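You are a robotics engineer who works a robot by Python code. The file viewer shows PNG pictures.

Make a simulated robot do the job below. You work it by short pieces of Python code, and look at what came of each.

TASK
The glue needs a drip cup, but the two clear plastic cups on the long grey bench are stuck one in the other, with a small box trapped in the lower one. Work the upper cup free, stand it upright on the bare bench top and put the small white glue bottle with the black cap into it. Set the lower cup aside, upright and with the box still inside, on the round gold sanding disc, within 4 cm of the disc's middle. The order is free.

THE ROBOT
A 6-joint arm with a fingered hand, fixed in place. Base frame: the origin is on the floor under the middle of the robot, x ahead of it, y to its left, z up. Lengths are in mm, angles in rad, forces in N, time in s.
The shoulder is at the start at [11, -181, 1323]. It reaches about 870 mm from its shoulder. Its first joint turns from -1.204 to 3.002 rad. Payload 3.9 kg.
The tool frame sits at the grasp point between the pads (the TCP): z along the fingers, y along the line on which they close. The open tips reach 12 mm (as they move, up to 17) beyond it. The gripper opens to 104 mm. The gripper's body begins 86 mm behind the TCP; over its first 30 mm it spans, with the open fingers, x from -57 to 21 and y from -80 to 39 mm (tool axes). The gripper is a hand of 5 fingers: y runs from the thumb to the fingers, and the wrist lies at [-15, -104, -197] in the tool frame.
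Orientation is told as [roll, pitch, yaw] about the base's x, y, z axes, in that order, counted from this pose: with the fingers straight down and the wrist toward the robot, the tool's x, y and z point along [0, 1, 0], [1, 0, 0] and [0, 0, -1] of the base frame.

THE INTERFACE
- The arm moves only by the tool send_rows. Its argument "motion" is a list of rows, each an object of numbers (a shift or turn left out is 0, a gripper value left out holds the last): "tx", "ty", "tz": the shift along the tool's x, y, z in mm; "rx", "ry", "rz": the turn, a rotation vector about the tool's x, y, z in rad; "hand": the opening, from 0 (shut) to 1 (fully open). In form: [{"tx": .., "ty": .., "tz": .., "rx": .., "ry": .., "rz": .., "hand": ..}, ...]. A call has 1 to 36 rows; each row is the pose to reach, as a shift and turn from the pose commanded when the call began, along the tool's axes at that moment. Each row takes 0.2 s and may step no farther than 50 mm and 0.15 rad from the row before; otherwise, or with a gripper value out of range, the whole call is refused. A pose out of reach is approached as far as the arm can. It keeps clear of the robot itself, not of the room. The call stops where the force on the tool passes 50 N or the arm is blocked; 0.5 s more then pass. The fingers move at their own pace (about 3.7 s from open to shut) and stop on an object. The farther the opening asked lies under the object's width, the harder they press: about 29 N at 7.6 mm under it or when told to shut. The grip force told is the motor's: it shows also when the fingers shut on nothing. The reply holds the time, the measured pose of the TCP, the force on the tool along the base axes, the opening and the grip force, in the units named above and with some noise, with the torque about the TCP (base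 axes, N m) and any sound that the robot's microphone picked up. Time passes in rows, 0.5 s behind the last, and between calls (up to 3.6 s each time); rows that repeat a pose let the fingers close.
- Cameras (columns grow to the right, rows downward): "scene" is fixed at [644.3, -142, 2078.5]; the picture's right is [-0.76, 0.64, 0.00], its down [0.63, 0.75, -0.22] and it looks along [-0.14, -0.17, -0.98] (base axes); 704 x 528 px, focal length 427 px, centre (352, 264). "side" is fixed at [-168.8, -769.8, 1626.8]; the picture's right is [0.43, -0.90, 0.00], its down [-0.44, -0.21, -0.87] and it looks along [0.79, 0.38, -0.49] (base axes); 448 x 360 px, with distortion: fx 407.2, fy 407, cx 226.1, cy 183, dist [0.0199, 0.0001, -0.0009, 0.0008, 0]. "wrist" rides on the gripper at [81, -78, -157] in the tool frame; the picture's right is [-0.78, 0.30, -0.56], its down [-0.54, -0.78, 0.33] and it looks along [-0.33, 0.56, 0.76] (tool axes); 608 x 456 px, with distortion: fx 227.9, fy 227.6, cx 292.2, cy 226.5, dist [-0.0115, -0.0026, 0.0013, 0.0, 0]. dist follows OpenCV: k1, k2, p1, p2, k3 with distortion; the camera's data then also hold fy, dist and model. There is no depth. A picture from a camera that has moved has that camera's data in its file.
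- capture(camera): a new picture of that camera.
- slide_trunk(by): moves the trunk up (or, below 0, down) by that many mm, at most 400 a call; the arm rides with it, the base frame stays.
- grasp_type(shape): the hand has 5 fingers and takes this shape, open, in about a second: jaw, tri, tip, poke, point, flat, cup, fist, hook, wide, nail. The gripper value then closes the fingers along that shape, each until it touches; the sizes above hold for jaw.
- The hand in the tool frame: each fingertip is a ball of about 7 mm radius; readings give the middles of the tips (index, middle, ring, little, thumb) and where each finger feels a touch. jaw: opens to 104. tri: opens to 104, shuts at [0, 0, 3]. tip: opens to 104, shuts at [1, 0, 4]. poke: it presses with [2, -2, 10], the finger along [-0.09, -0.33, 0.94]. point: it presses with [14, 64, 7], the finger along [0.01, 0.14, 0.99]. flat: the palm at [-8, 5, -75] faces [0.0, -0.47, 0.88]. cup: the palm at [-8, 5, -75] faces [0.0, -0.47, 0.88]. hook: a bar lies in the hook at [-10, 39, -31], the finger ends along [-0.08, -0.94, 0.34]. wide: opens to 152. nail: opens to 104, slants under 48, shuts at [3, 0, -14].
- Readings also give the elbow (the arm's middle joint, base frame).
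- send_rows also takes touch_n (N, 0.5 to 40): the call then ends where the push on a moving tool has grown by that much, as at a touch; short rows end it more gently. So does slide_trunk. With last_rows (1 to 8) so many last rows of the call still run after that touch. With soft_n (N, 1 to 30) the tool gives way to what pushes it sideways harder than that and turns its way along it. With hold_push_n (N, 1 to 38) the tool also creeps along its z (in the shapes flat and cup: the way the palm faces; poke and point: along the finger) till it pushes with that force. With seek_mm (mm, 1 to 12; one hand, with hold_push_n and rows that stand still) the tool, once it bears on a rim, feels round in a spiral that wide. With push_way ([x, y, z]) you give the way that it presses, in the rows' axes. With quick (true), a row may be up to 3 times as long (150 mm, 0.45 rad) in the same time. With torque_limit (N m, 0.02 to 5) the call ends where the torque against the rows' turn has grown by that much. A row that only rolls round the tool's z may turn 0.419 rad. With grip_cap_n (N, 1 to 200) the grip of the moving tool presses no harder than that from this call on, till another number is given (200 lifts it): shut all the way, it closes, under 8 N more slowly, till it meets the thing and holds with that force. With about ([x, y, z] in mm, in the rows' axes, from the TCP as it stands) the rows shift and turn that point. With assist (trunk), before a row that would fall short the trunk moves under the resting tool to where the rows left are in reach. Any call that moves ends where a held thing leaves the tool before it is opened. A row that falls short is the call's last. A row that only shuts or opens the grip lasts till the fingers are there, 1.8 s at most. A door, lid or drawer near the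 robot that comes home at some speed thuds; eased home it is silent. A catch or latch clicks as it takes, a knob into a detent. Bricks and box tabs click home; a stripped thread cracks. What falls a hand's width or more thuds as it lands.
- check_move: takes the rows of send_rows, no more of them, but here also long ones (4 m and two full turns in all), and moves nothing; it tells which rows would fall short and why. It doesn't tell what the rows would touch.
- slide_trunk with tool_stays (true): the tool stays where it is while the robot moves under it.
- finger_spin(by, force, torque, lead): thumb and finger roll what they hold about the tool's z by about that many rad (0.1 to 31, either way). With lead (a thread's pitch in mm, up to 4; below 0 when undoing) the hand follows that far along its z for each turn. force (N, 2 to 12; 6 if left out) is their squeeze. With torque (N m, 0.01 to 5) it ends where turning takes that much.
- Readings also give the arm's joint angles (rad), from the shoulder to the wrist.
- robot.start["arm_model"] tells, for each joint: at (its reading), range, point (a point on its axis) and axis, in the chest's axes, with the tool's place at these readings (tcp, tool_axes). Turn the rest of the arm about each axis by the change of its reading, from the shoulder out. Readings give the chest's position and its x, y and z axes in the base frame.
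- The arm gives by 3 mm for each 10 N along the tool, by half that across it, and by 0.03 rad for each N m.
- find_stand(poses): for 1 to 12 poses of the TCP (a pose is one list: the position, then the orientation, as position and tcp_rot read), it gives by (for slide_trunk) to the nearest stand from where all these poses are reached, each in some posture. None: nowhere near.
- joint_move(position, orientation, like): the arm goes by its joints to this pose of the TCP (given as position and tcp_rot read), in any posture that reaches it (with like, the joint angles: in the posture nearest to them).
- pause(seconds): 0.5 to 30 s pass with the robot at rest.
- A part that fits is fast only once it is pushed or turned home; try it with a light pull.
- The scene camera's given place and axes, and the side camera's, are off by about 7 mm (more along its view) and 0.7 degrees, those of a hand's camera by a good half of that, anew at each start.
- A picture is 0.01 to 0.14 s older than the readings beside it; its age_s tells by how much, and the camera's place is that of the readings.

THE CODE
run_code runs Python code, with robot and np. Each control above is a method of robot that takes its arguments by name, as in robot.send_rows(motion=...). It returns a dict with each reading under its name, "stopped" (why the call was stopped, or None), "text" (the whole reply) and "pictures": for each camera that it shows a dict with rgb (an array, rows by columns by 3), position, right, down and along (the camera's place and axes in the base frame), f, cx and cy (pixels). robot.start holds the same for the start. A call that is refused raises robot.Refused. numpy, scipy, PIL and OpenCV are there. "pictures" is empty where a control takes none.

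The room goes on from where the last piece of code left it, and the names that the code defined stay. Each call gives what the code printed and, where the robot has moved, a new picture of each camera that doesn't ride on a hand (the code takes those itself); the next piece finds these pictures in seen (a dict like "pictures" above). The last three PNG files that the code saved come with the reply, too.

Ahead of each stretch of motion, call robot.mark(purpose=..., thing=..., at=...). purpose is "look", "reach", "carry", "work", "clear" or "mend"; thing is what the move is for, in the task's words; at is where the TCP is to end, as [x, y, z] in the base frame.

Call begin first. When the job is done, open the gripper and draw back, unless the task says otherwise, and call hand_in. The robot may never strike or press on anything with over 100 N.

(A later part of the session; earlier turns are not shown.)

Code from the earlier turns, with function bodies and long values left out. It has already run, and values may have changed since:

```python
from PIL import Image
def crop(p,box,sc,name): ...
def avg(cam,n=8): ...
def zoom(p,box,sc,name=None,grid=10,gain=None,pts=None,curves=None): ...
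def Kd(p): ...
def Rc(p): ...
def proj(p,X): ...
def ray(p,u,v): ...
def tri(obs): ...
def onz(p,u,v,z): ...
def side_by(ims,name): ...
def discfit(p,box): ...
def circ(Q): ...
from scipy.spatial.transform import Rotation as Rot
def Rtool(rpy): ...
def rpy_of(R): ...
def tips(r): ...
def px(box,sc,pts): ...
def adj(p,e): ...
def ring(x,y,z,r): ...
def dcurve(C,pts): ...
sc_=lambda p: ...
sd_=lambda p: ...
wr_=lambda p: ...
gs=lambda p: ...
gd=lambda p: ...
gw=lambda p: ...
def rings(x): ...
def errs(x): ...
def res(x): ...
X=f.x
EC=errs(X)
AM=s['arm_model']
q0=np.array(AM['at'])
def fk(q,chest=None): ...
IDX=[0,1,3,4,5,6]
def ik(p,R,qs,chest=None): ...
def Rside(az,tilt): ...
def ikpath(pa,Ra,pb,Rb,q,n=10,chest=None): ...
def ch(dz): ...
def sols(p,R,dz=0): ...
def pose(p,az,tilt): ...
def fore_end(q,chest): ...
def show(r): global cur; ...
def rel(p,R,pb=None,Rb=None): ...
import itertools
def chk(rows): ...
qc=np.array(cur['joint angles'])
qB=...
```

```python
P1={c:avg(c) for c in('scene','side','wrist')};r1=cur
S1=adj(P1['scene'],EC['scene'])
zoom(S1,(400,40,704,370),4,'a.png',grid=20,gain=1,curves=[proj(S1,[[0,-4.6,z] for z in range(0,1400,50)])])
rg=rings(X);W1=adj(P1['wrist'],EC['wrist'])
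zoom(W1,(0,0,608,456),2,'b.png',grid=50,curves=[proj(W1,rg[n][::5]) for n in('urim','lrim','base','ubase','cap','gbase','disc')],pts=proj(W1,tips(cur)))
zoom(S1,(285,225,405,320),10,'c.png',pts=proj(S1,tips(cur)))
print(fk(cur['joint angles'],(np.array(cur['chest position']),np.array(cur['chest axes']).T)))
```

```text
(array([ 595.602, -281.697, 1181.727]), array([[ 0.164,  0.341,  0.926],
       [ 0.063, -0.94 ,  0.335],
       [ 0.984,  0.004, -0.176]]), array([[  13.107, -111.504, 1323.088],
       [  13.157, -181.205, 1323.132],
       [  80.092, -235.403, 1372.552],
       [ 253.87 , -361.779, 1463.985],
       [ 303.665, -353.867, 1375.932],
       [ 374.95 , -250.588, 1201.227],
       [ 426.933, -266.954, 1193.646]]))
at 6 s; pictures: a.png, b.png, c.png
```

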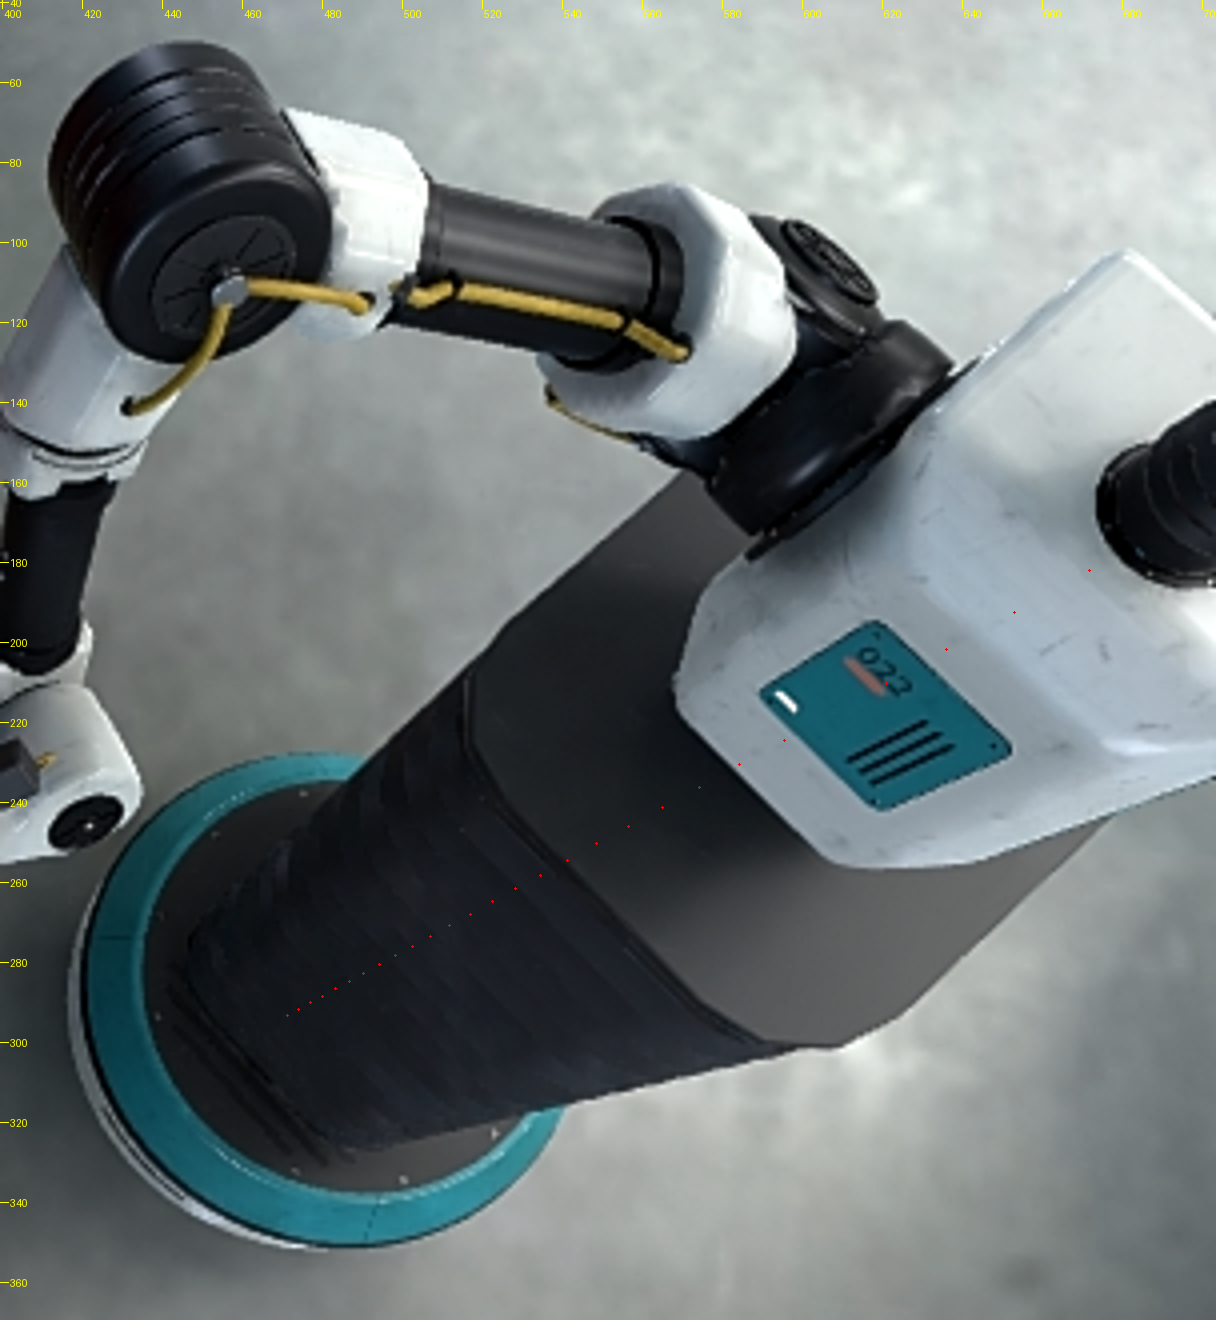

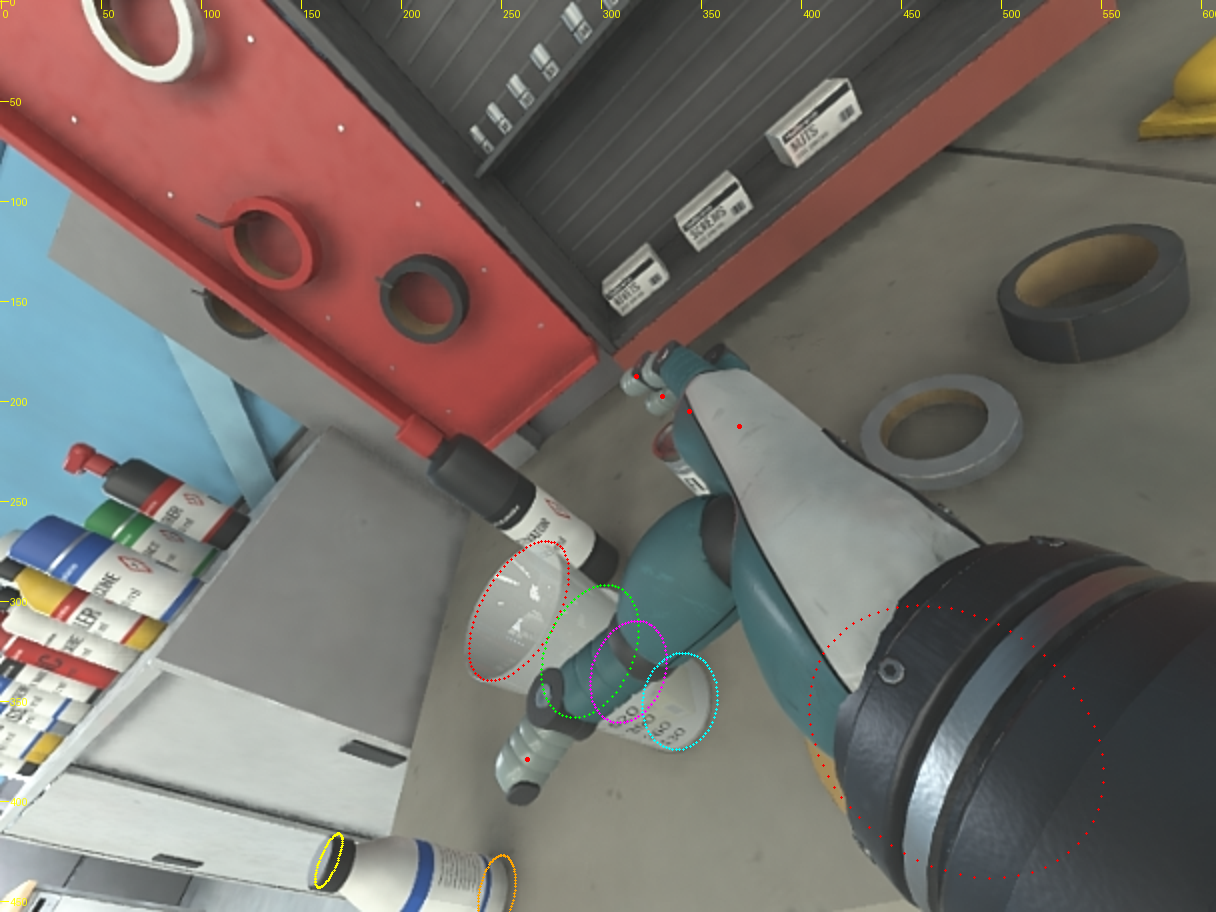

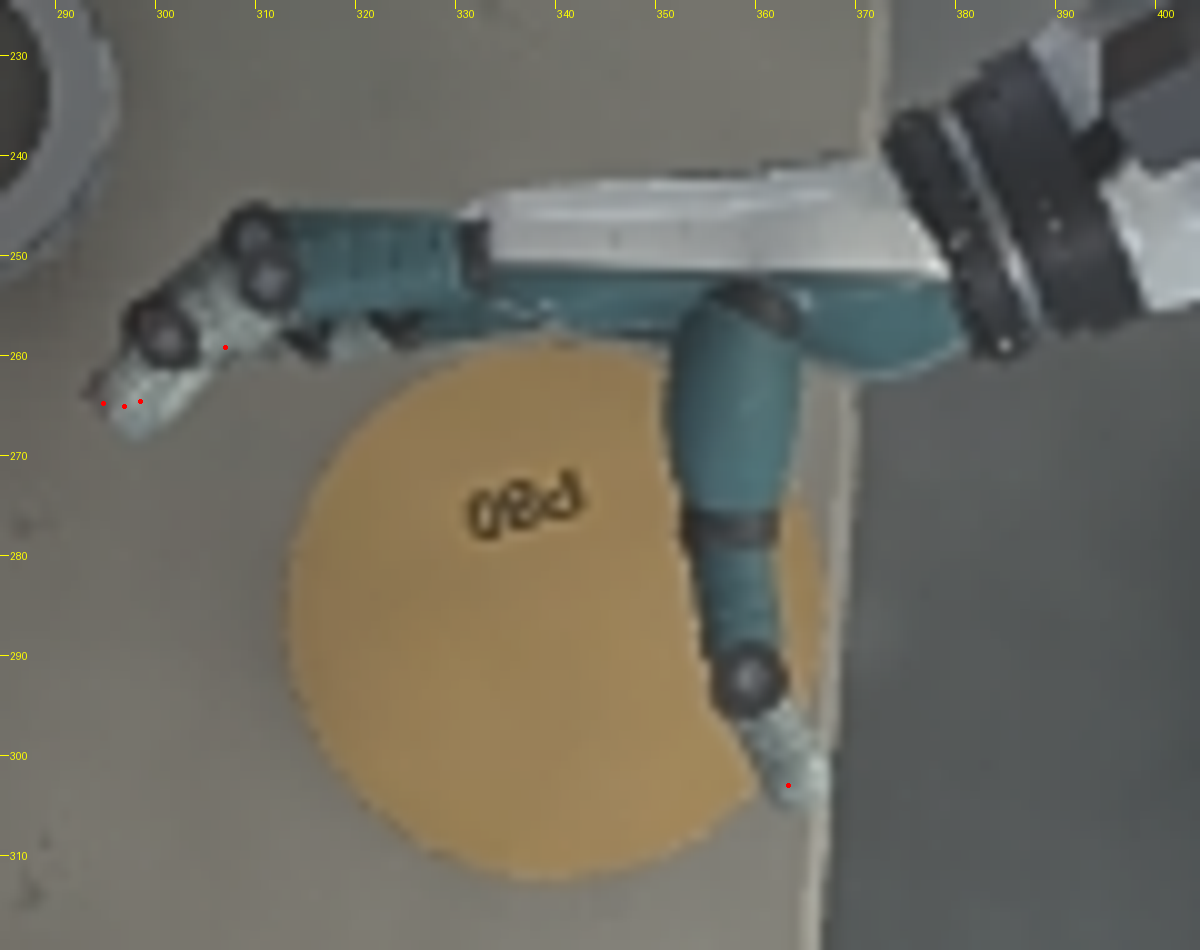

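```python
print('bottom',[onz(S1,u,v,170).round() for u,v in((445,275),(448,288),(480,322),(493,328))])
for z in(850,900,950,1000):
    print(z,[onz(S1,u,v,z).round() for u,v in((571,157),(526,195),(515,210),(517,225),(528,243),(575,289),(592,300),(609,302),(626,292),(676,245))])
for z in(950,1000,1100):
    print('chest',z,[onz(S1,u,v,z).round() for u,v in((576,185),(568,213),(608,255),(645,254))])
# hand outline in tool coordinates
R1=Rtool(cur['tcp_rot']);p1=np.array(cur['position'])
def ontool(p,u,v,xt,r=None):
    r=r or cur;R=Rtool(r['tcp_rot']);o=(p['position']-r['position'])@R;d=ray(p,u,v)@R;return o+d*(xt-o[0])/d[0]
for n,u,v,xt in(('itip',298.5,264.6,6),('iDIP',301,258.3,8),('iPIP',311.3,252,10),('iMCP',332,250,15),('tCMC',359,255,15),('tMP',357.5,277,5),('tIP',359.3,292.3,2),('ttip',364,302,0)):print(n,ontool(S1,u,v,xt).round())
```

```text
bottom [array([  85., -154.,  170.]), array([ 116., -101.,  170.]), array([112., 102., 170.]), array([ 86., 158., 170.])]
850 [array([-269., -169.,  850.]), array([ -73., -171.,  850.]), array([ -13., -158.,  850.]), array([  16., -121.,  850.]), array([ 30., -60., 850.]), array([ 25., 125., 850.]), array([ 11., 179., 850.]), array([-22., 214., 850.]), array([-81., 226., 850.]), array([-299.,  227.,  850.])]
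900 [array([-232., -168.,  900.]), array([ -44., -170.,  900.]), array([  13., -158.,  900.]), array([  41., -122.,  900.]), array([ 55., -63., 900.]), array([ 50., 114., 900.]), array([ 37., 166., 900.]), array([  5., 200., 900.]), array([-51., 211., 900.]), array([-261.,  212.,  900.])]
950 [array([-194., -167.,  950.]), array([ -15., -168.,  950.]), array([  40., -157.,  950.]), array([  67., -122.,  950.]), array([ 80., -67., 950.]), array([ 76., 103., 950.]), array([ 63., 153., 950.]), array([ 33., 185., 950.]), array([-22., 196., 950.]), array([-222.,  197.,  950.])]
1000 [array([-157., -166., 1000.]), array([  15., -167., 1000.]), array([  67., -156., 1000.]), array([  92., -123., 1000.]), array([ 105.,  -70., 1000.]), array([ 101.,   93., 1000.]), array([  89.,  140., 1000.]), array([  60.,  171., 1000.]), array([   8.,  181., 1000.]), array([-184.,  182., 1000.])]
chest 950 [array([-143.,  -99.,  950.]), array([-65., -56., 950.]), array([-61.,  97., 950.]), array([-139.,  160.,  950.])]
chest 1000 [array([-108., -100., 1000.]), array([ -34.,  -60., 1000.]), array([ -29.,   86., 1000.]), array([-104.,  146., 1000.])]
chest 1100 [array([ -38., -104., 1100.]), array([  29.,  -67., 1100.]), array([  33.,   65., 1100.]), array([ -35.,  120., 1100.])]
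itip [  6.  77. -18.]
iDIP [  8.  78. -33.]
iPIP [ 10.  65. -55.]
iMCP [ 15.  28. -80.]
tCMC [ 15. -27. -98.]
tMP [  5. -46. -57.]
tIP [  2. -65. -30.]
ttip [  0. -83. -17.]
at 6 s; pictures: none, as the robot has not moved
```

```python
def elclear(q,dz):
    e=fk(q,ch(dz))[2][3];poly=np.array([[-100,-167],[30,-167],[85,-154],[110,-120],[118,-60]]);return min(np.linalg.norm(e[:2]-(a+(b-a)*t)) for a,b in zip(poly[:-1],poly[1:]) for t in np.linspace(0,1,10)).round()
qc=np.array(cur['joint angles'])
dz=-170;AZ=36
pA=np.array([718-135*np.cos(np.radians(AZ)),-239-135*np.sin(np.radians(AZ)),1200.]);qB,e=ik(pA,Rside(AZ,10),[.3,.4,0,1.9,-.1,-.8,1.9]);print(pA,qB,e,elclear(qB,0))
for t in np.linspace(0,1,9):
    q=qc+(qB-qc)*t;p,R,pts=fk(q);print('   ',p.round(),R[:,2].round(2),R[:,0].round(2),pts[3].round(),pts[5].round())
q=qB;p,R=pA+[0,0,dz],Rside(AZ,10);print()
for nm,pp,az,t in(('low',[718,-239,1020],AZ,10),('mid',[630,-275,1050],AZ,10),('disc',[544,-312,1022],32,10),('up',[544,-312,1098],32,10),('lift',[544,-312,1165],32,10),('mid',[630,-250,1160],34,10),('spot',[715,-190,1025],38,10),('back',[665,-230,1100],42,20),('pre',[760,-60,1120],50,35),('glue',[804,-11,1076],52,35),('lift',[785,-40,1220],52,35),('over',[715,-190,1220],42,35),('in',[715,-190,1080],42,35)):
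    pp=np.array(pp,float);q,e=ikpath(p,R,pp,Rside(az,t),q,6,ch(dz));p,R=pp,Rside(az,t)
    print(nm,q[IDX].round(2),round(e,1),fk(q,ch(dz))[2][3].round(),elclear(q,dz),fore_end(q,ch(dz)).round())
```

```text
[ 608.783 -318.351 1200.   ] [ 0.309  0.446  0.     1.934  0.232 -0.793  1.711] 3.0332819868538287e-13 176.0
    [ 593. -281. 1183.] [ 0.93  0.34 -0.17] [0.16 0.06 0.98] [ 251. -362. 1464.] [ 373. -250. 1202.]
    [ 579. -396. 1246.] [0.97 0.04 0.23] [-0.17 -0.54  0.83] [ 187. -428. 1459.] [ 373. -309. 1242.]
    [ 538. -497. 1267.] [ 0.8  -0.4   0.44] [-0.54 -0.81  0.24] [ 121. -477. 1426.] [ 361. -361. 1267.]
    [ 494. -564. 1243.] [ 0.51 -0.8   0.31] [-0.65 -0.59 -0.48] [  67. -506. 1368.] [ 344. -401. 1275.]
    [ 470. -584. 1190.] [ 0.27 -0.95 -0.12] [-0.41 -0.   -0.91] [  32. -511. 1293.] [ 331. -427. 1267.]
    [ 478. -555. 1137.] [ 0.25 -0.75 -0.61] [ 0.01  0.63 -0.78] [  23. -494. 1213.] [ 327. -436. 1250.]
    [ 516. -488. 1113.] [ 0.44 -0.28 -0.85] [ 0.32  0.94 -0.14] [  40. -455. 1138.] [ 336. -425. 1231.]
    [ 566. -403. 1136.] [ 0.69  0.25 -0.68] [0.33 0.73 0.6 ] [  78. -397. 1080.] [ 358. -396. 1218.]
    [ 609. -318. 1200.] [ 0.8   0.58 -0.17] [0.14 0.1  0.98] [ 129. -324. 1048.] [ 388. -350. 1219.]

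low [ 0.62  0.07  1.51  0.04 -0.7   1.49] 0.0 [ 226. -205.  902.] 144.0 [ 499. -208. 1038.]
mid [ 0.43  0.25  1.91  0.14 -0.91  1.59] 0.0 [ 171. -263.  874.] 139.0 [ 410. -245. 1062.]
disc [ 0.09  0.51  2.15  0.03 -0.82  1.95] 0.0 [  65. -341.  867.] 178.0 [ 323. -273. 1013.]
up [ 0.26  0.58  2.24  0.15 -1.05  1.94] 0.0 [ 109. -362.  893.] 208.0 [ 323. -273. 1090.]
lift [ 0.46  0.59  2.26  0.25 -1.26  1.9 ] 0.0 [ 159. -366.  921.] 225.0 [ 323. -272. 1159.]
mid [ 0.7   0.13  1.96  0.04 -1.23  1.55] 0.0 [ 244. -223.  921.] 169.0 [ 411. -212. 1174.]
spot [ 0.62 -0.04  1.54 -0.02 -0.73  1.45] 0.0 [ 227. -169.  901.] 126.0 [ 495. -167. 1045.]
back [ 0.72  0.13  1.8   0.17 -1.22  1.35] 0.0 [ 249. -223.  925.] 173.0 [ 450. -218. 1154.]
pre [ 1.15 -0.25  1.12 -0.14 -1.18  1.18] 0.0 [ 315. -101. 1047.] 201.0 [ 562.  -62. 1220.]
glue [ 1.26 -0.28  0.7  -0.17 -0.87  1.25] 0.0 [ 322.  -90. 1083.] 206.0 [ 605.  -20. 1172.]
lift [ 1.5  -0.23  0.73 -0.07 -1.13  1.22] 0.0 [ 334. -105. 1158.] 220.0 [ 587.  -49. 1318.]
over [ 1.26 -0.04  1.33 -0.05 -1.49  1.19] 0.0 [ 334. -168. 1078.] 229.0 [ 519. -164. 1320.]
in [ 0.93 -0.04  1.48 -0.05 -1.3   1.18] 0.0 [ 292. -167.  977.] 188.0 [ 519. -164. 1180.]
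at 6 s; pictures: none, as the robot has not moved
```

```python
def swing(qa,qb,dz=0):
    ts=np.linspace(0,1,21);F=[fk(qa+(qb-qa)*u,ch(dz)) for u in ts];Q=np.array([f[0] for f in F]);a,b=Q[0],Q[-1]
    t=np.clip((Q-a)@(b-a)/((b-a)@(b-a)),0,1);dev=np.linalg.norm(Q-a-np.outer(t,b-a),axis=1).max()
    rot=sum(np.linalg.norm(Rot.from_matrix(F[i][1].T@F[i+1][1]).as_rotvec()) for i in range(20))
    return round(dev),round(min(a[2],b[2])-Q[:,2].min()),round(rot,1)
print('last',swing(q0,qc))
def allsols(p,R,dz=0,q2=.3):
    out=[]
    for w in([2.5,.8,-1],[0,-.7,1.6],[-2.6,.8,-1.6],[-1.5,.6,-2.5],[1.5,-.6,.5],[-1.5,-.6,2.9],[-1.8,-.6,-2.9]):
        q,e=ik(np.array(p,float),R,[.6,q2,0,1.4]+w,ch(dz))
        if e<1 and not any(np.abs(q-o).max()<.02 for o in out):out.append(q)
    return out
for az in(36,48,60):
    a=np.radians(az);p=[718-135*np.cos(a),-239-135*np.sin(a),1190]
    for q in allsols(p,Rside(az,10)):print('pre',az,q[IDX].round(2),swing(qc,q),elclear(q,0))
for nm,p,azs,ts in(('low',[718,-239,1020],(45,55),(10,)),('disc',[544,-312,1020],(40,55),(10,)),('lift',[544,-312,1165],(40,55),(10,)),('glue',[804,-11,1076],(55,65,75),(25,35)),('gl',[785,-40,1220],(65,75),(30,))):
    for az in azs:
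        for t in ts:
            print(nm,az,t,[(q[IDX].round(2).tolist(),elclear(q,-150)) for q in allsols(p,Rside(az,t),-150)])
```

```text
last (196, 0, np.float64(4.6))
pre 36 [ 0.29  0.44  1.92  0.22 -0.77  1.71] (301, 76, np.float64(6.3)) 173.0
pre 36 [ 0.3   0.84  1.75 -2.56  0.58 -1.39] (125, 0, np.float64(1.1)) 271.0
pre 48 [ 0.36  0.62  1.77  0.76 -0.66  1.4 ] (315, 79, np.float64(6.2)) 225.0
pre 48 [ 0.39  0.77  1.41 -1.76  0.51 -2.31] (167, 0, np.float64(0.7)) 260.0
pre 60 [ 0.55  0.69  1.5   1.33 -0.76  0.88] (381, 89, np.float64(6.1)) 252.0
pre 60 [ 0.6   0.68  1.05 -1.4   0.78 -2.85] (240, 0, np.float64(0.8)) 253.0
low 45 10 [([0.62, 0.16, 1.49, 0.39, -0.69, 1.26], np.float64(159.0)), ([0.63, 0.39, 1.23, -2.25, 0.52, -2.21], np.float64(201.0))]
low 55 10 [([0.66, 0.26, 1.43, 0.76, -0.74, 1.01], np.float64(184.0)), ([0.69, 0.39, 1.05, -1.84, 0.6, -2.66], np.float64(210.0))]
disc 40 10 [([0.02, 0.64, 2.1, 0.21, -0.63, 1.92], np.float64(212.0)), ([0.03, 1.15, 1.97, -2.75, 0.45, -0.89], np.float64(317.0))]
disc 55 10 [([0.0, 0.89, 2.03, 0.81, -0.42, 1.59], np.float64(271.0)), ([0.04, 0.96, 1.66, -1.37, 0.33, -2.49], np.float64(286.0))]
lift 40 10 [([0.32, 0.83, 2.23, 0.43, -0.99, 2.0], np.float64(269.0)), ([0.34, 1.3, 1.98, -2.33, 0.67, -1.08], np.float64(335.0))]
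lift 55 10 [([-0.19, 2.1, 2.09, 2.51, 0.33, 0.94], np.float64(303.0)), ([0.23, 1.13, 2.12, 0.89, -0.61, 1.86], np.float64(317.0)), ([0.3, 1.21, 1.74, -1.59, 0.51, -1.94], np.float64(327.0))]
glue 55 25 [([1.13, -0.25, 0.83, 0.0, -0.75, 1.18], np.float64(198.0)), ([1.14, -0.04, 0.75, -2.8, 0.7, -2.2], np.float64(219.0))]
glue 55 35 [([1.23, -0.26, 0.7, -0.09, -0.85, 1.17], np.float64(207.0))]
glue 65 25 [([1.2, -0.18, 0.75, 0.34, -0.78, 0.9], np.float64(213.0)), ([1.24, -0.0, 0.48, -2.42, 0.65, -2.61], np.float64(231.0))]
glue 65 35 [([1.31, -0.2, 0.61, 0.2, -0.85, 0.9], np.float64(219.0)), ([1.34, -0.01, 0.4, -2.63, 0.74, -2.54], np.float64(237.0))]
glue 75 25 [([1.45, -0.1, 0.31, 0.76, -0.73, 0.48], np.float64(233.0))]
glue 75 35 []
gl 65 30 [([1.45, -0.14, 0.77, 0.28, -1.09, 0.98], np.float64(229.0)), ([1.47, 0.05, 0.57, -2.62, 0.99, -2.41], np.float64(245.0))]
gl 75 30 [([1.61, -0.08, 0.47, 0.55, -1.04, 0.71], np.float64(232.0))]
at 6 s; pictures: none, as the robot has not moved
```

```python
def smin(q):
    a,b,_=fk(q);J=[]
    for i in IDX:
        qq=np.array(q,float);qq[i]+=1e-4;c,d,_=fk(qq);J.append(np.r_[(c-a)/300,Rot.from_matrix(d@b.T).as_rotvec()]/1e-4)
    J=np.array(J);return round(np.linalg.svd(J)[1][-1]*np.sign(np.linalg.det(J)),3)
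for dz,AZ,AD,T in((-170,40,40,12),(-190,42,38,15)):
    a=np.radians(AZ);pA=np.array([718-135*np.cos(a),-239-135*np.sin(a),1030.-dz]);qB,e=ik(pA,Rside(AZ,T),[.3,.84,0,1.75,-2.5,.6,-1.4]);print(pA,qB,e,elclear(qB,0),swing(qc,qB),smin(qB))
    q=qB;p,R=pA+[0,0,dz],Rside(AZ,T)
    for nm,pp,az,t in(('low',[718,-239,1020],AZ,T),('mid',[630,-275,1045],AZ,T),('disc',[544,-312,1022],AD,T),('up',[544,-312,1098],AD,T),('lift',[544,-312,1165],AD,T),('mid',[630,-250,1160],42,T),('spot',[715,-190,1025],46,T),('back',[670,-235,1100],50,20),('pre',[770,-65,1110],60,28),('glue',[804,-11,1076],62,28),('lift',[785,-40,1220],64,28),('over',[715,-190,1220],60,28),('in',[715,-190,1080],60,28)):
        pp=np.array(pp,float);q,e=ikpath(p,R,pp,Rside(az,t),q,6,ch(dz));p,R=pp,Rside(az,t)
        print(nm,q[IDX].round(2),round(e,1),fk(q,ch(dz))[2][3].round(),elclear(q,dz),fore_end(q,ch(dz)).round(),smin(q))
```

```text
[ 614.584 -325.776 1200.   ] [ 0.351  0.851  0.     1.653 -2.313  0.568 -1.654] 1.0593581870139352e-11 275.0 (128, 0, np.float64(0.9)) 0.19
low [ 0.65  0.4   1.36 -2.57  0.63 -1.9 ] 0.0 [ 218. -310.  928.] 205.0 [ 501. -346. 1034.] 0.229
mid [ 0.45  0.69  1.72 -2.5   0.72 -1.61] 0.0 [ 146. -393.  936.] 246.0 [ 416. -382. 1077.] 0.262
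disc [ 0.07  1.2   1.98 -2.64  0.51 -0.95] 0.0 [  49. -490. 1036.] 323.0 [ 336. -403. 1090.] 0.136
up [ 0.23  1.3   1.99 -2.43  0.62 -1.03] 0.0 [  60. -500. 1073.] 334.0 [ 335. -406. 1162.] 0.145
lift [ 0.44  1.26  1.96 -2.25  0.78 -1.21] 0.0 [  80. -496. 1073.] 333.0 [ 334. -412. 1220.] 0.181
mid [ 0.72  0.65  1.76 -2.48  1.03 -1.62] 0.0 [ 206. -382.  975.] 258.0 [ 420. -365. 1191.] 0.353
spot [ 0.66  0.33  1.36 -2.49  0.66 -2.02] 0.0 [ 226. -287.  924.] 194.0 [ 509. -317. 1032.] 0.235
back [ 0.76  0.53  1.51 -2.36  1.   -2.  ] 0.0 [ 228. -349.  966.] 241.0 [ 476. -374. 1141.] 0.336
pre [ 1.14  0.09  0.96 -2.65  0.98 -2.3 ] 0.0 [ 322. -209. 1041.] 230.0 [ 599. -226. 1166.] 0.287
glue [ 1.26 -0.01  0.57 -2.62  0.73 -2.43] 0.0 [ 334. -178. 1078.] 232.0 [ 635. -176. 1126.] 0.161
lift [ 1.49  0.05  0.57 -2.62  0.98 -2.37] 0.0 [ 342. -198. 1156.] 245.0 [ 623. -211. 1272.] 0.171
over [ 1.26  0.35  1.09 -2.44  1.27 -2.29] 0.0 [ 315. -294. 1084.] 269.0 [ 544. -351. 1277.] 0.341
in [ 0.94  0.37  1.19 -2.35  1.07 -2.36] 0.0 [ 276. -300.  993.] 241.0 [ 542. -350. 1133.] 0.331
[ 617.675 -329.333 1220.   ] [ 0.423  0.863  0.     1.621 -2.217  0.661 -1.771] 3.8535674926030023e-13 280.0 (120, 0, np.float64(0.9)) 0.221
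low [ 0.7   0.41  1.36 -2.54  0.73 -1.95] 0.0 [ 229. -315.  921.] 216.0 [ 505. -352. 1043.] 0.26
mid [ 0.51  0.71  1.71 -2.43  0.82 -1.69] 0.0 [ 159. -397.  928.] 254.0 [ 420. -389. 1084.] 0.287
disc [ 0.14  1.22  2.01 -2.58  0.64 -1.  ] 0.0 [  56. -492. 1024.] 326.0 [ 335. -395. 1099.] 0.169
up [ 0.33  1.26  2.01 -2.37  0.78 -1.12] 0.0 [  72. -496. 1046.] 332.0 [ 334. -400. 1169.] 0.181
lift [ 0.57  1.18  1.96 -2.25  0.98 -1.29] 0.0 [ 104. -487. 1042.] 328.0 [ 332. -405. 1227.] 0.211
mid [ 0.81  0.63  1.74 -2.48  1.15 -1.66] 0.0 [ 223. -377.  970.] 263.0 [ 421. -364. 1201.] 0.378
spot [ 0.71  0.33  1.39 -2.55  0.77 -1.99] 0.0 [ 236. -290.  915.] 203.0 [ 510. -317. 1046.] 0.277
back [ 0.8   0.53  1.51 -2.37  1.04 -1.99] 0.0 [ 236. -349.  956.] 246.0 [ 476. -374. 1141.] 0.348
pre [ 1.18  0.09  0.95 -2.66  1.01 -2.28] 0.0 [ 326. -209. 1034.] 234.0 [ 599. -226. 1167.] 0.287
glue [ 1.29 -0.01  0.57 -2.64  0.76 -2.4 ] 0.0 [ 337. -178. 1069.] 234.0 [ 636. -176. 1127.] 0.163
lift [ 1.56  0.05  0.5  -2.62  0.97 -2.38] 0.0 [ 341. -198. 1158.] 244.0 [ 623. -211. 1272.] 0.146
over [ 1.31  0.34  1.05 -2.46  1.29 -2.29] 0.0 [ 319. -292. 1080.] 271.0 [ 544. -351. 1277.] 0.334
in [ 0.98  0.37  1.19 -2.37  1.1  -2.34] 0.0 [ 283. -300.  984.] 246.0 [ 543. -350. 1134.] 0.338
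at 6 s; pictures: none, as the robot has not moved
```

```python
AZ,T=40,12;a=np.radians(AZ);pA=np.array([718-135*np.cos(a),-239-135*np.sin(a),1210.])
qB,e=ik(pA,Rside(AZ,T),[.3,.84,0,1.75,-2.5,.6,-1.4]);pp=pose(pA,AZ,T)
robot.mark(purpose='reach',thing='lower cup',at=[718,-239,1020])
show(robot.joint_move(position=pp[:3],orientation=pp[3:],like=list(map(float,qB))))
if np.abs(np.array(cur['joint angles'])-qB).max()<.2:
    show(robot.slide_trunk(by=-175))
```

```text
clock: 7.4
position: [615.2, -326.0, 1209.1]
tcp_rot: [1.356, 0.004, -0.871]
wrist_force: [-0.4, -0.2, 0.3]
ft_torque: [0.0, -0.01, -0.01]
grip_width: 152.3
grip_force: 0.2
shape: wide
fingertips: [[6.7, 83.4, -13.9], [-10.7, 83.0, -14.7], [-28.0, 84.3, -16.7], [-45.6, 77.3, -35.7], [0.2, -82.9, -14.9]]
joint angles: [-0.789, 2.283, 0.0, 1.679, -0.822, -0.691, -1.787]
elbow: [186.5, -431.1, 1452.2]
trunk travel left (down, up): [-425.0, 33.0]
chest position: [-28.8, -4.4, 1320.4]
chest axes: [[1.0, 0.0, -0.0046], [0.0, 1.0, 0.0037], [0.0046, -0.0037, 1.0]]
at 7 s; pictures: scene, side
```

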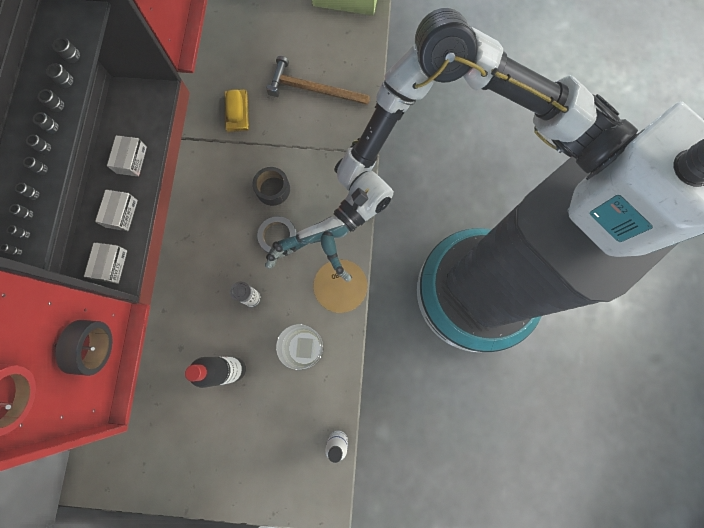

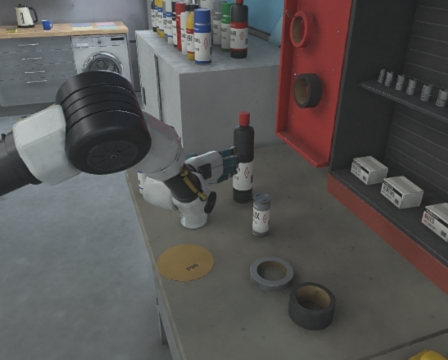

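```python
qc=np.array(cur['joint angles']);print(smin(qc))
for d,az in itertools.product((100,80,60),(33,36,40)):
    a=np.radians(az);p=np.array([718-d*np.cos(a),-239-d*np.sin(a),1210.])
    qU,eU=ik(p,Rside(az,12),qc);qD,eD=ik(p,Rside(az,12),qB)
    print(d,az,p.round(),'U',qU[IDX].round(2),round(eU,1),'D',qD[IDX].round(2),round(eD,1),swing(qc,qD),elclear(qD,0),[smin(qc+(qD-qc)*u).item() for u in np.linspace(0,1,9)])
```

```text
0.236
100 33 [ 634. -293. 1210.] U [-0.86  2.46  1.76 -0.47 -0.86 -1.91] 0.0 D [ 0.44  0.69  1.77 -2.71  0.78 -1.43] 0.0 (92, 32, np.float64(0.4)) 245.0 [0.236, 0.162, 0.101, 0.05, 0.003, 0.054, 0.121, 0.207, 0.304]
100 36 [ 637. -298. 1210.] U [-0.86  2.44  1.7  -0.58 -0.8  -1.84] 0.0 D [ 0.45  0.71  1.7  -2.58  0.72 -1.53] 0.0 (94, 22, np.float64(0.2)) 250.0 [0.236, 0.165, 0.105, 0.054, -0.003, 0.045, 0.106, 0.18, 0.266]
100 40 [ 641. -303. 1210.] U [-0.87  2.42  1.61 -0.75 -0.73 -1.7 ] 0.0 D [ 0.46  0.72  1.61 -2.39  0.65 -1.72] 0.0 (106, 13, np.float64(0.1)) 253.0 [0.236, 0.168, 0.108, 0.055, -0.01, 0.039, 0.093, 0.156, 0.227]
80 33 [ 651. -283. 1210.] U [-0.89  2.53  1.71 -0.43 -0.86 -1.86] 0.0 D [ 0.49  0.61  1.72 -2.73  0.79 -1.49] 0.0 (95, 34, np.float64(0.3)) 230.0 [0.236, 0.162, 0.101, 0.048, 0.003, 0.057, 0.126, 0.213, 0.31]
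80 36 [ 653. -286. 1210.] U [-0.89  2.51  1.66 -0.54 -0.8  -1.79] 0.0 D [ 0.5   0.63  1.66 -2.61  0.73 -1.59] 0.0 (99, 25, np.float64(0.2)) 236.0 [0.236, 0.164, 0.104, 0.052, -0.002, 0.049, 0.111, 0.188, 0.275]
80 40 [ 657. -290. 1210.] U [-0.9   2.5   1.57 -0.71 -0.74 -1.66] 0.0 D [ 0.51  0.65  1.57 -2.43  0.67 -1.76] 0.0 (112, 17, np.float64(0.1)) 240.0 [0.236, 0.166, 0.106, 0.052, -0.007, 0.043, 0.099, 0.164, 0.237]
60 33 [ 668. -272. 1210.] U [-0.9   2.57  1.66 -0.45 -0.82 -1.81] 9.2 D [ 0.53  0.54  1.66 -2.76  0.79 -1.54] 0.0 (99, 37, np.float64(0.3)) 219.0 [0.236, 0.162, 0.101, 0.034, 0.002, 0.057, 0.128, 0.216, 0.313]
60 36 [ 669. -274. 1210.] U [-0.92  2.57  1.61 -0.53 -0.79 -1.74] 4.0 D [ 0.54  0.56  1.61 -2.65  0.74 -1.63] 0.0 (105, 29, np.float64(0.2)) 224.0 [0.236, 0.164, 0.103, 0.044, -0.003, 0.05, 0.114, 0.193, 0.28]
60 40 [ 672. -278. 1210.] U [-0.93  2.56  1.53 -0.66 -0.74 -1.63] 0.0 D [ 0.55  0.58  1.53 -2.47  0.69 -1.79] 0.0 (119, 21, np.float64(0.1)) 229.0 [0.236, 0.166, 0.105, 0.048, -0.006, 0.045, 0.102, 0.169, 0.244]
at 7 s; pictures: none, as the robot has not moved
```

```python
AZ,T=36,12;a=np.radians(AZ);pA=np.array([718-35*np.cos(a),-239-35*np.sin(a),1212.])
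qU,eU=ik(pA,Rside(AZ,T),qc);qD,eD=ik(pA,Rside(AZ,T),qB);print(eU,qD,eD,swing(qc,qD))
print([fk(qc+(qD-qc)*u)[0].round() for u in np.linspace(0,1,9)])
assert eU>10 and eD<.1
pp=pose(pA,AZ,T)
robot.mark(purpose='reach',thing='lower cup',at=[718,-239,1020])
try: show(robot.joint_move(position=pp[:3],orientation=pp[3:],like=[round(float(v),3) for v in qD]))
except robot.Refused as ex: print(ex)
```

```text
26.599045989208722 [ 0.598  0.483  0.     1.547 -2.688  0.741 -1.679] 3.4444952006685693e-13 (114, 33, np.float64(0.2))
[array([ 613., -322., 1213.]), array([ 587., -364., 1238.]), array([ 564., -395., 1242.]), array([ 550., -413., 1230.]), array([ 552., -415., 1210.]), array([ 571., -400., 1190.]), array([ 605., -369., 1179.]), array([ 648., -322., 1185.]), array([ 690., -260., 1212.])]
it found no way there; nothing moved
at 7 s; pictures: scene, side
```

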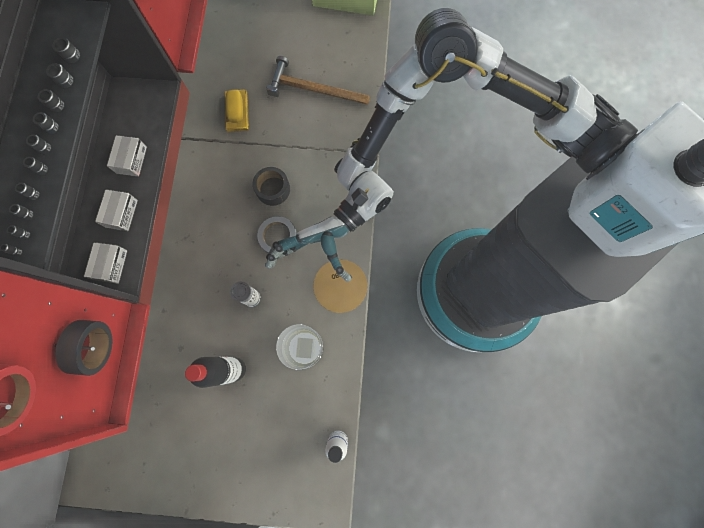

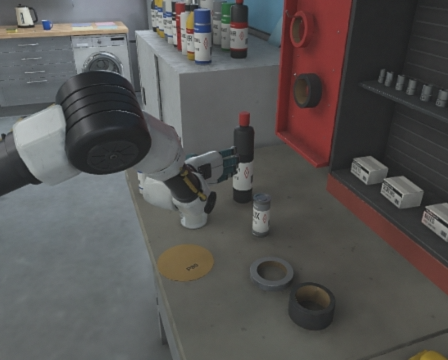

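```python
def chest(r=None):
    r=r or cur;return (np.array(r['chest position']),np.array(r['chest axes']).T)
pm,Rm,_=fk(qc,chest());off=np.array(cur['position'])-pm;print(off)
def qrows(qs): 
    return [rel(fk(q,chest())[0]+off,fk(q,chest())[1]) for q in qs]
best=[]
us=np.linspace(0,1,25)
for b5,b6 in itertools.product((-.6,-.3,0,.3,.6),(-.3,-.15,0,.15,.3)):
    bump=np.array([0,0,0,0,b5,b6,-b5]);qs=[qc+(qD-qc)*u+bump*np.sin(np.pi*u) for u in us]
    sm=[smin(q) for q in qs];Q=np.array([fk(q)[0] for q in qs])
    print(b5,b6,min(sm),Q[12].round(),chk(qrows(qs[1:]))[:170])
```

```text
[ 0.631 -4.533 -0.894]
-0.6 -0.3 -0.083 [ 537. -393. 1231.] every row is in reach
-0.6 -0.15 -0.054 [ 546. -410. 1204.] every row is in reach
-0.6 0 -0.026 [ 550. -428. 1176.] every row is in reach
-0.6 0.15 -0.003 [ 549. -447. 1148.] every row is in reach
-0.6 0.3 0.008 [ 544. -466. 1121.] every row is in reach
-0.3 -0.3 -0.085 [ 542. -401. 1255.] every row is in reach
-0.3 -0.15 -0.055 [ 549. -410. 1224.] every row is in reach
-0.3 0 -0.025 [ 551. -419. 1192.] every row is in reach
-0.3 0.15 0.002 [ 548. -429. 1160.] every row is in reach
-0.3 0.3 -0.004 [ 540. -439. 1130.] every row is in reach
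0 -0.3 -0.088 [ 547. -415. 1276.] every row is in reach
0 -0.15 -0.056 [ 552. -415. 1243.] every row is in reach
0 0 -0.022 [ 552. -415. 1210.] every row is in reach
0 0.15 0.002 [ 547. -415. 1177.] every row is in reach
0 0.3 -0.024 [ 537. -415. 1146.] every row is in reach
0.3 -0.3 -0.091 [ 553. -436. 1291.] every row is in reach
0.3 -0.15 -0.037 [ 556. -426. 1260.] every row is in reach
0.3 0 0.004 [ 554. -416. 1228.] every row is in reach
0.3 0.15 -0.006 [ 547. -406. 1198.] every row is in reach
0.3 0.3 -0.027 [ 535. -397. 1168.] every row is in reach
0.6 -0.3 -0.045 [ 557. -460. 1300.] would fall short: row 23, 24 (row 23: joint 2 at its end (1 is at the shoulder); short by 4.0 mm and 0.0 rad; another posture of the arm reaches the last pose; with assis
0.6 -0.15 -0.004 [ 559. -441. 1273.] every row is in reach
0.6 0 0.006 [ 555. -423. 1246.] every row is in reach
0.6 0.15 -0.009 [ 547. -404. 1219.] every row is in reach
0.6 0.3 -0.029 [ 533. -387. 1195.] every row is in reach
at 7 s; pictures: scene, side
```

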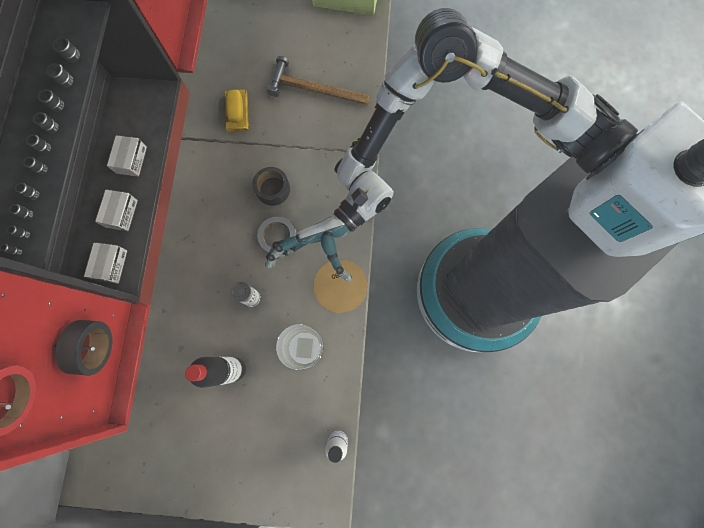

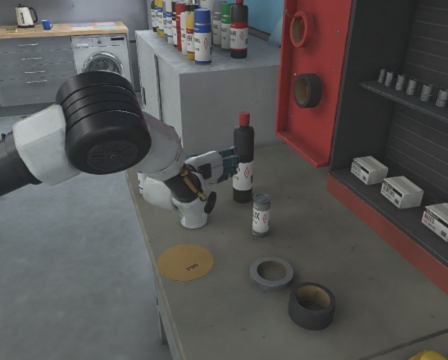

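```python
from scipy.optimize import minimize
PT=np.array(AM['point']);AX=np.array(AM['axis']);AX[IDX]/=np.linalg.norm(AX[IDX],axis=1)[:,None]
def rod(a,t):
    K=np.array([[0,-a[2],a[1]],[a[2],0,-a[0]],[-a[1],a[0],0]]);return np.eye(3)+np.sin(t)*K+(1-np.cos(t))*K@K
def fast(q):
    R=np.eye(3);t=np.zeros(3);P=[];A=[]
    for i in IDX:
        P.append(R@PT[i]+t);A.append(R@AX[i]);Ri=rod(AX[i],q[i]-q0[i]);t=t+R@(PT[i]-Ri@PT[i]);R=R@Ri
    p=R@np.array(AM['tcp'])+t;P=np.array(P);A=np.array(A);J=np.c_[np.cross(A,p-P)/300,A]
    return p,R,np.linalg.svd(J,compute_uv=False)[-1]*np.sign(np.linalg.det(J))
AZ,T=40,12;a=np.radians(AZ);pA=np.array([718-95*np.cos(a),-239-95*np.sin(a),1200.]);qD,eD=ik(pA,Rside(AZ,T),qB,chest())
us=np.linspace(0,1,31)
def path(b,us=us):
    B=np.zeros((2,7));B[:,[0,3,4,5,6]]=b.reshape(2,5)
    return qc+np.outer(us,qD-qc)+np.outer(np.sin(np.pi*us),B[0])+np.outer(np.sin(2*np.pi*us),B[1])
def ev(b):
    F=[fast(q) for q in path(b)];Q=np.array([f[0] for f in F]);sm=np.array([f[2] for f in F])
    L=np.linalg.norm(np.diff(Q,axis=0),axis=1).sum();rot=sum(np.linalg.norm(F[i][1]-F[i+1][1]) for i in range(30))/1.414
    return sm,L,rot
def cost(b):
    sm,L,rot=ev(b);return 8000*np.log(np.exp(-sm*300).sum())/300+L+200*rot+20*b@b
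o=minimize(cost,np.array([0,0,.3,0,-.3,0,0,0,0,0.]),method='BFGS',options=dict(maxiter=60))
print(o.x,ev(o.x))
qs=path(o.x,np.linspace(0,1,21))
for q in qs[::2]:print(q.round(2),fk(q,chest())[0].round(),fk(q,chest())[1][:,2].round(2),fk(q,chest())[2][3].round())
rows=qrows(qs[1:]);rows[-1]=rel(pA,Rside(AZ,T))
print(chk(rows+[rel([760,-120,1200],Rside(52,12))]))
```

```text
[-0.018  0.075  0.199  0.019 -0.191 -0.047  0.025 -0.021 -0.074 -0.005] (array([0.236, 0.223, 0.209, 0.194, 0.179, 0.164, 0.147, 0.13 , 0.112,
       0.094, 0.075, 0.055, 0.036, 0.019, 0.005, 0.008, 0.026, 0.046,
       0.065, 0.082, 0.097, 0.111, 0.124, 0.137, 0.148, 0.16 , 0.171,
       0.183, 0.195, 0.208, 0.223]), np.float64(220.22227488850132), np.float64(0.23069181137821804))
[-0.79  2.28  0.    1.68 -0.82 -0.69 -1.79] [ 615. -321. 1210.] [ 0.75  0.63 -0.22] [ 187. -431. 1451.]
[-0.7   2.12  0.    1.71 -0.93 -0.6  -1.84] [ 590. -343. 1212.] [ 0.74  0.64 -0.22] [ 147. -462. 1435.]
[-0.59  1.97  0.    1.73 -1.04 -0.48 -1.89] [ 569. -356. 1215.] [ 0.73  0.65 -0.22] [ 109. -486. 1410.]
[-0.47  1.81  0.    1.74 -1.15 -0.35 -1.93] [ 553. -364. 1218.] [ 0.71  0.67 -0.21] [  74. -503. 1376.]
[-0.33  1.65  0.    1.73 -1.27 -0.18 -1.95] [ 543. -369. 1222.] [ 0.7   0.69 -0.2 ] [  49. -511. 1336.]
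[-0.18  1.49  0.    1.71 -1.41 -0.01 -1.95] [ 541. -371. 1223.] [ 0.68  0.7  -0.2 ] [  36. -511. 1290.]
[-0.03  1.33  0.    1.69 -1.57  0.17 -1.93] [ 548. -368. 1221.] [ 0.67  0.71 -0.2 ] [  39. -503. 1242.]
[ 0.11  1.17  0.    1.66 -1.74  0.33 -1.9 ] [ 563. -360. 1214.] [ 0.68  0.71 -0.21] [  56. -486. 1197.]
[ 0.24  1.02  0.    1.63 -1.94  0.46 -1.85] [ 585. -346. 1206.] [ 0.69  0.69 -0.21] [  82. -462. 1159.]
[ 0.36  0.86  0.    1.61 -2.17  0.56 -1.79] [ 614. -326. 1200.] [ 0.72  0.67 -0.21] [ 114. -431. 1128.]
[ 0.46  0.7   0.    1.6  -2.4   0.64 -1.73] [ 645. -300. 1200.] [ 0.75  0.63 -0.21] [ 150. -394. 1106.]
every row is in reach
at 7 s; pictures: scene, side
```

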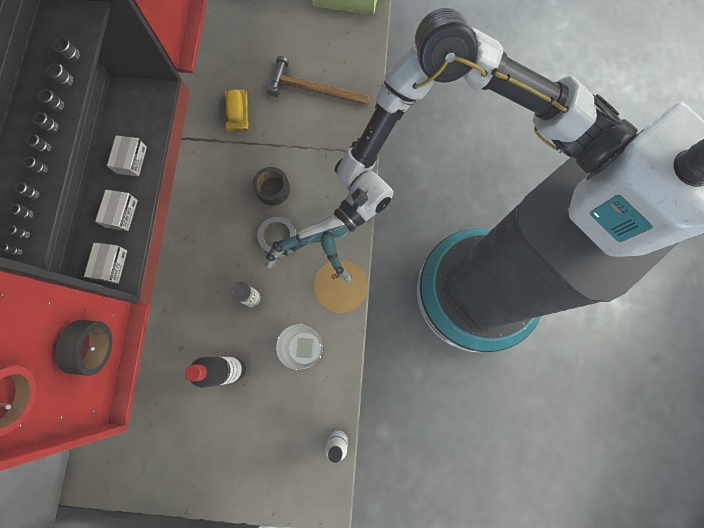

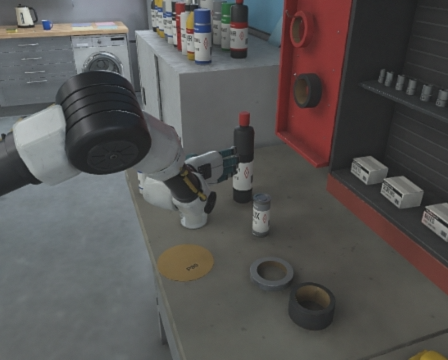

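```python
rng=np.random.default_rng(0)
def mkrows(b,n,dp=np.zeros(3),dr=np.zeros(3)):
    u=np.linspace(0,1,n+1);rows=[]
    for q,w in zip(path(b,u)[1:],u[1:]):
        p,R,_=fk(q,chest());k=np.sin(np.pi*w);rows.append(rel(p+off*(1-w**3)+dp*k,Rot.from_rotvec(dr*k).as_matrix()@R))
    return rows
cands={'opt':o.x,'lin':np.zeros(10),'a':np.array([0,0,.3,0,-.3,0,0,0,0,0.]),'b':np.array([0,0,0,.15,0,0,0,0,0,0.]),'c':np.array([0,.075,0,.08,0,-.047,.025,0,-.074,0.])}
for k,b in cands.items():
    res_=[chk(mkrows(b,n,rng.normal(0,3,3),rng.normal(0,.008,3))+[rel([760,-120,1200],Rside(52,12))]).startswith('every') for n in(14,18,22,28,35,14,18,22,28,35)]
    print(k,res_)
```

```text
opt [True, False, False, False, False, True, False, False, False, True]
lin [False, False, False, False, False, False, False, False, False, False]
a [False, False, False, False, False, True, True, False, False, False]
b [False, False, False, True, False, False, True, True, False, False]
c [False, False, False, False, False, False, False, False, True, False]
at 7 s; pictures: scene, side
```

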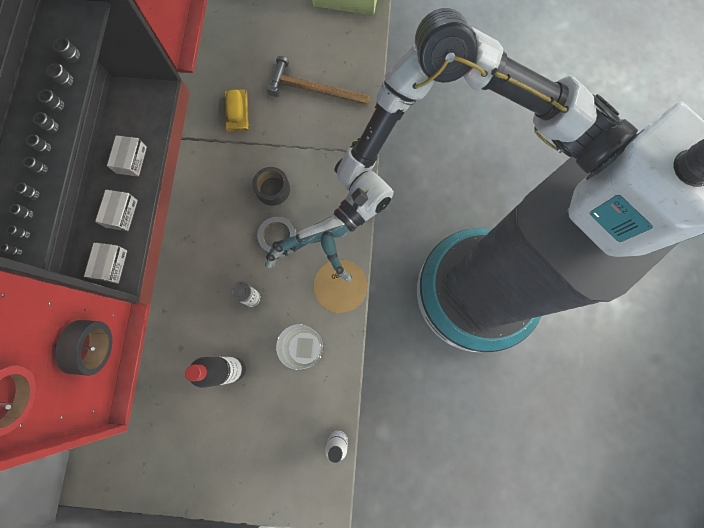

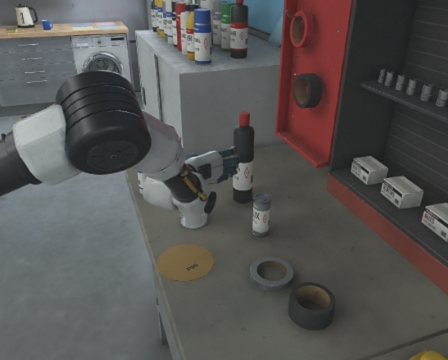

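```python
for k in('opt','lin','b'):
    print(k,chk(mkrows(cands[k],20)+[rel([760,-120,1200],Rside(52,12))]))
from scipy import ndimage
def fastv(Q):
    n=len(Q);R=np.tile(np.eye(3),(n,1,1));t=np.zeros((n,3));P=[];A=[]
    for i in IDX:
        P.append(R@PT[i]+t);A.append(R@AX[i]);Ri=Rot.from_rotvec(np.outer(Q[:,i]-q0[i],AX[i])).as_matrix()
        t=t+np.einsum('nij,nj->ni',R,PT[i]-Ri@PT[i]);R=R@Ri
    p=R@np.array(AM['tcp'])+t;P=np.stack(P,1);A=np.stack(A,1);J=np.concatenate([np.cross(A,p[:,None]-P)/300,A],2)
    return np.linalg.svd(J,compute_uv=False)[:,-1]*np.sign(np.linalg.det(J))
g2=np.linspace(.6,2.5,39);g5=np.linspace(-2.8,2.8,29);g6=np.linspace(-1.9,1.9,77)
ims=[]
for q4 in(1.0,1.4,1.8,2.2,2.45):
    G=np.stack(np.meshgrid(g2,g5,g6,indexing='ij'),-1).reshape(-1,3);Q=np.zeros((len(G),7));Q[:,[1,4,5]]=G;Q[:,3]=q4;Q[:,6]=-1.8
    V=fastv(Q).reshape(39,29,77);ia=(np.abs(g2-2.3).argmin(),np.abs(g5+.8).argmin(),np.abs(g6+.7).argmin());ib=(np.abs(g2-.7).argmin(),np.abs(g5+2.4).argmin(),np.abs(g6-.7).argmin())
    for thr in np.arange(.15,-.01,-.005):
        L,_=ndimage.label(V>thr,np.ones((3,3,3)))
        if L[ia] and L[ia]==L[ib]:break
    print(q4,round(thr,3))
    if q4 in(1.4,1.8,2.2):
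        row=np.concatenate([np.pad(V[:,j,:].T,1) for j in range(0,16,1)],1);ims.append(row)
I=np.concatenate(ims,0);rgb=np.stack([np.clip(I*2500,0,255),np.zeros_like(I),np.clip(-I*2500,0,255)],-1).astype(np.uint8)
Image.fromarray(rgb).resize((I.shape[1]*2,I.shape[0]*2)).save('a.png')
```

```text
opt every row is in reach
lin every row is in reach
b every row is in reach
1.0 -0.0
1.4 -0.0
1.8 0.005
2.2 0.02
2.45 0.03
at 7 s; pictures: scene, side, a.png
```

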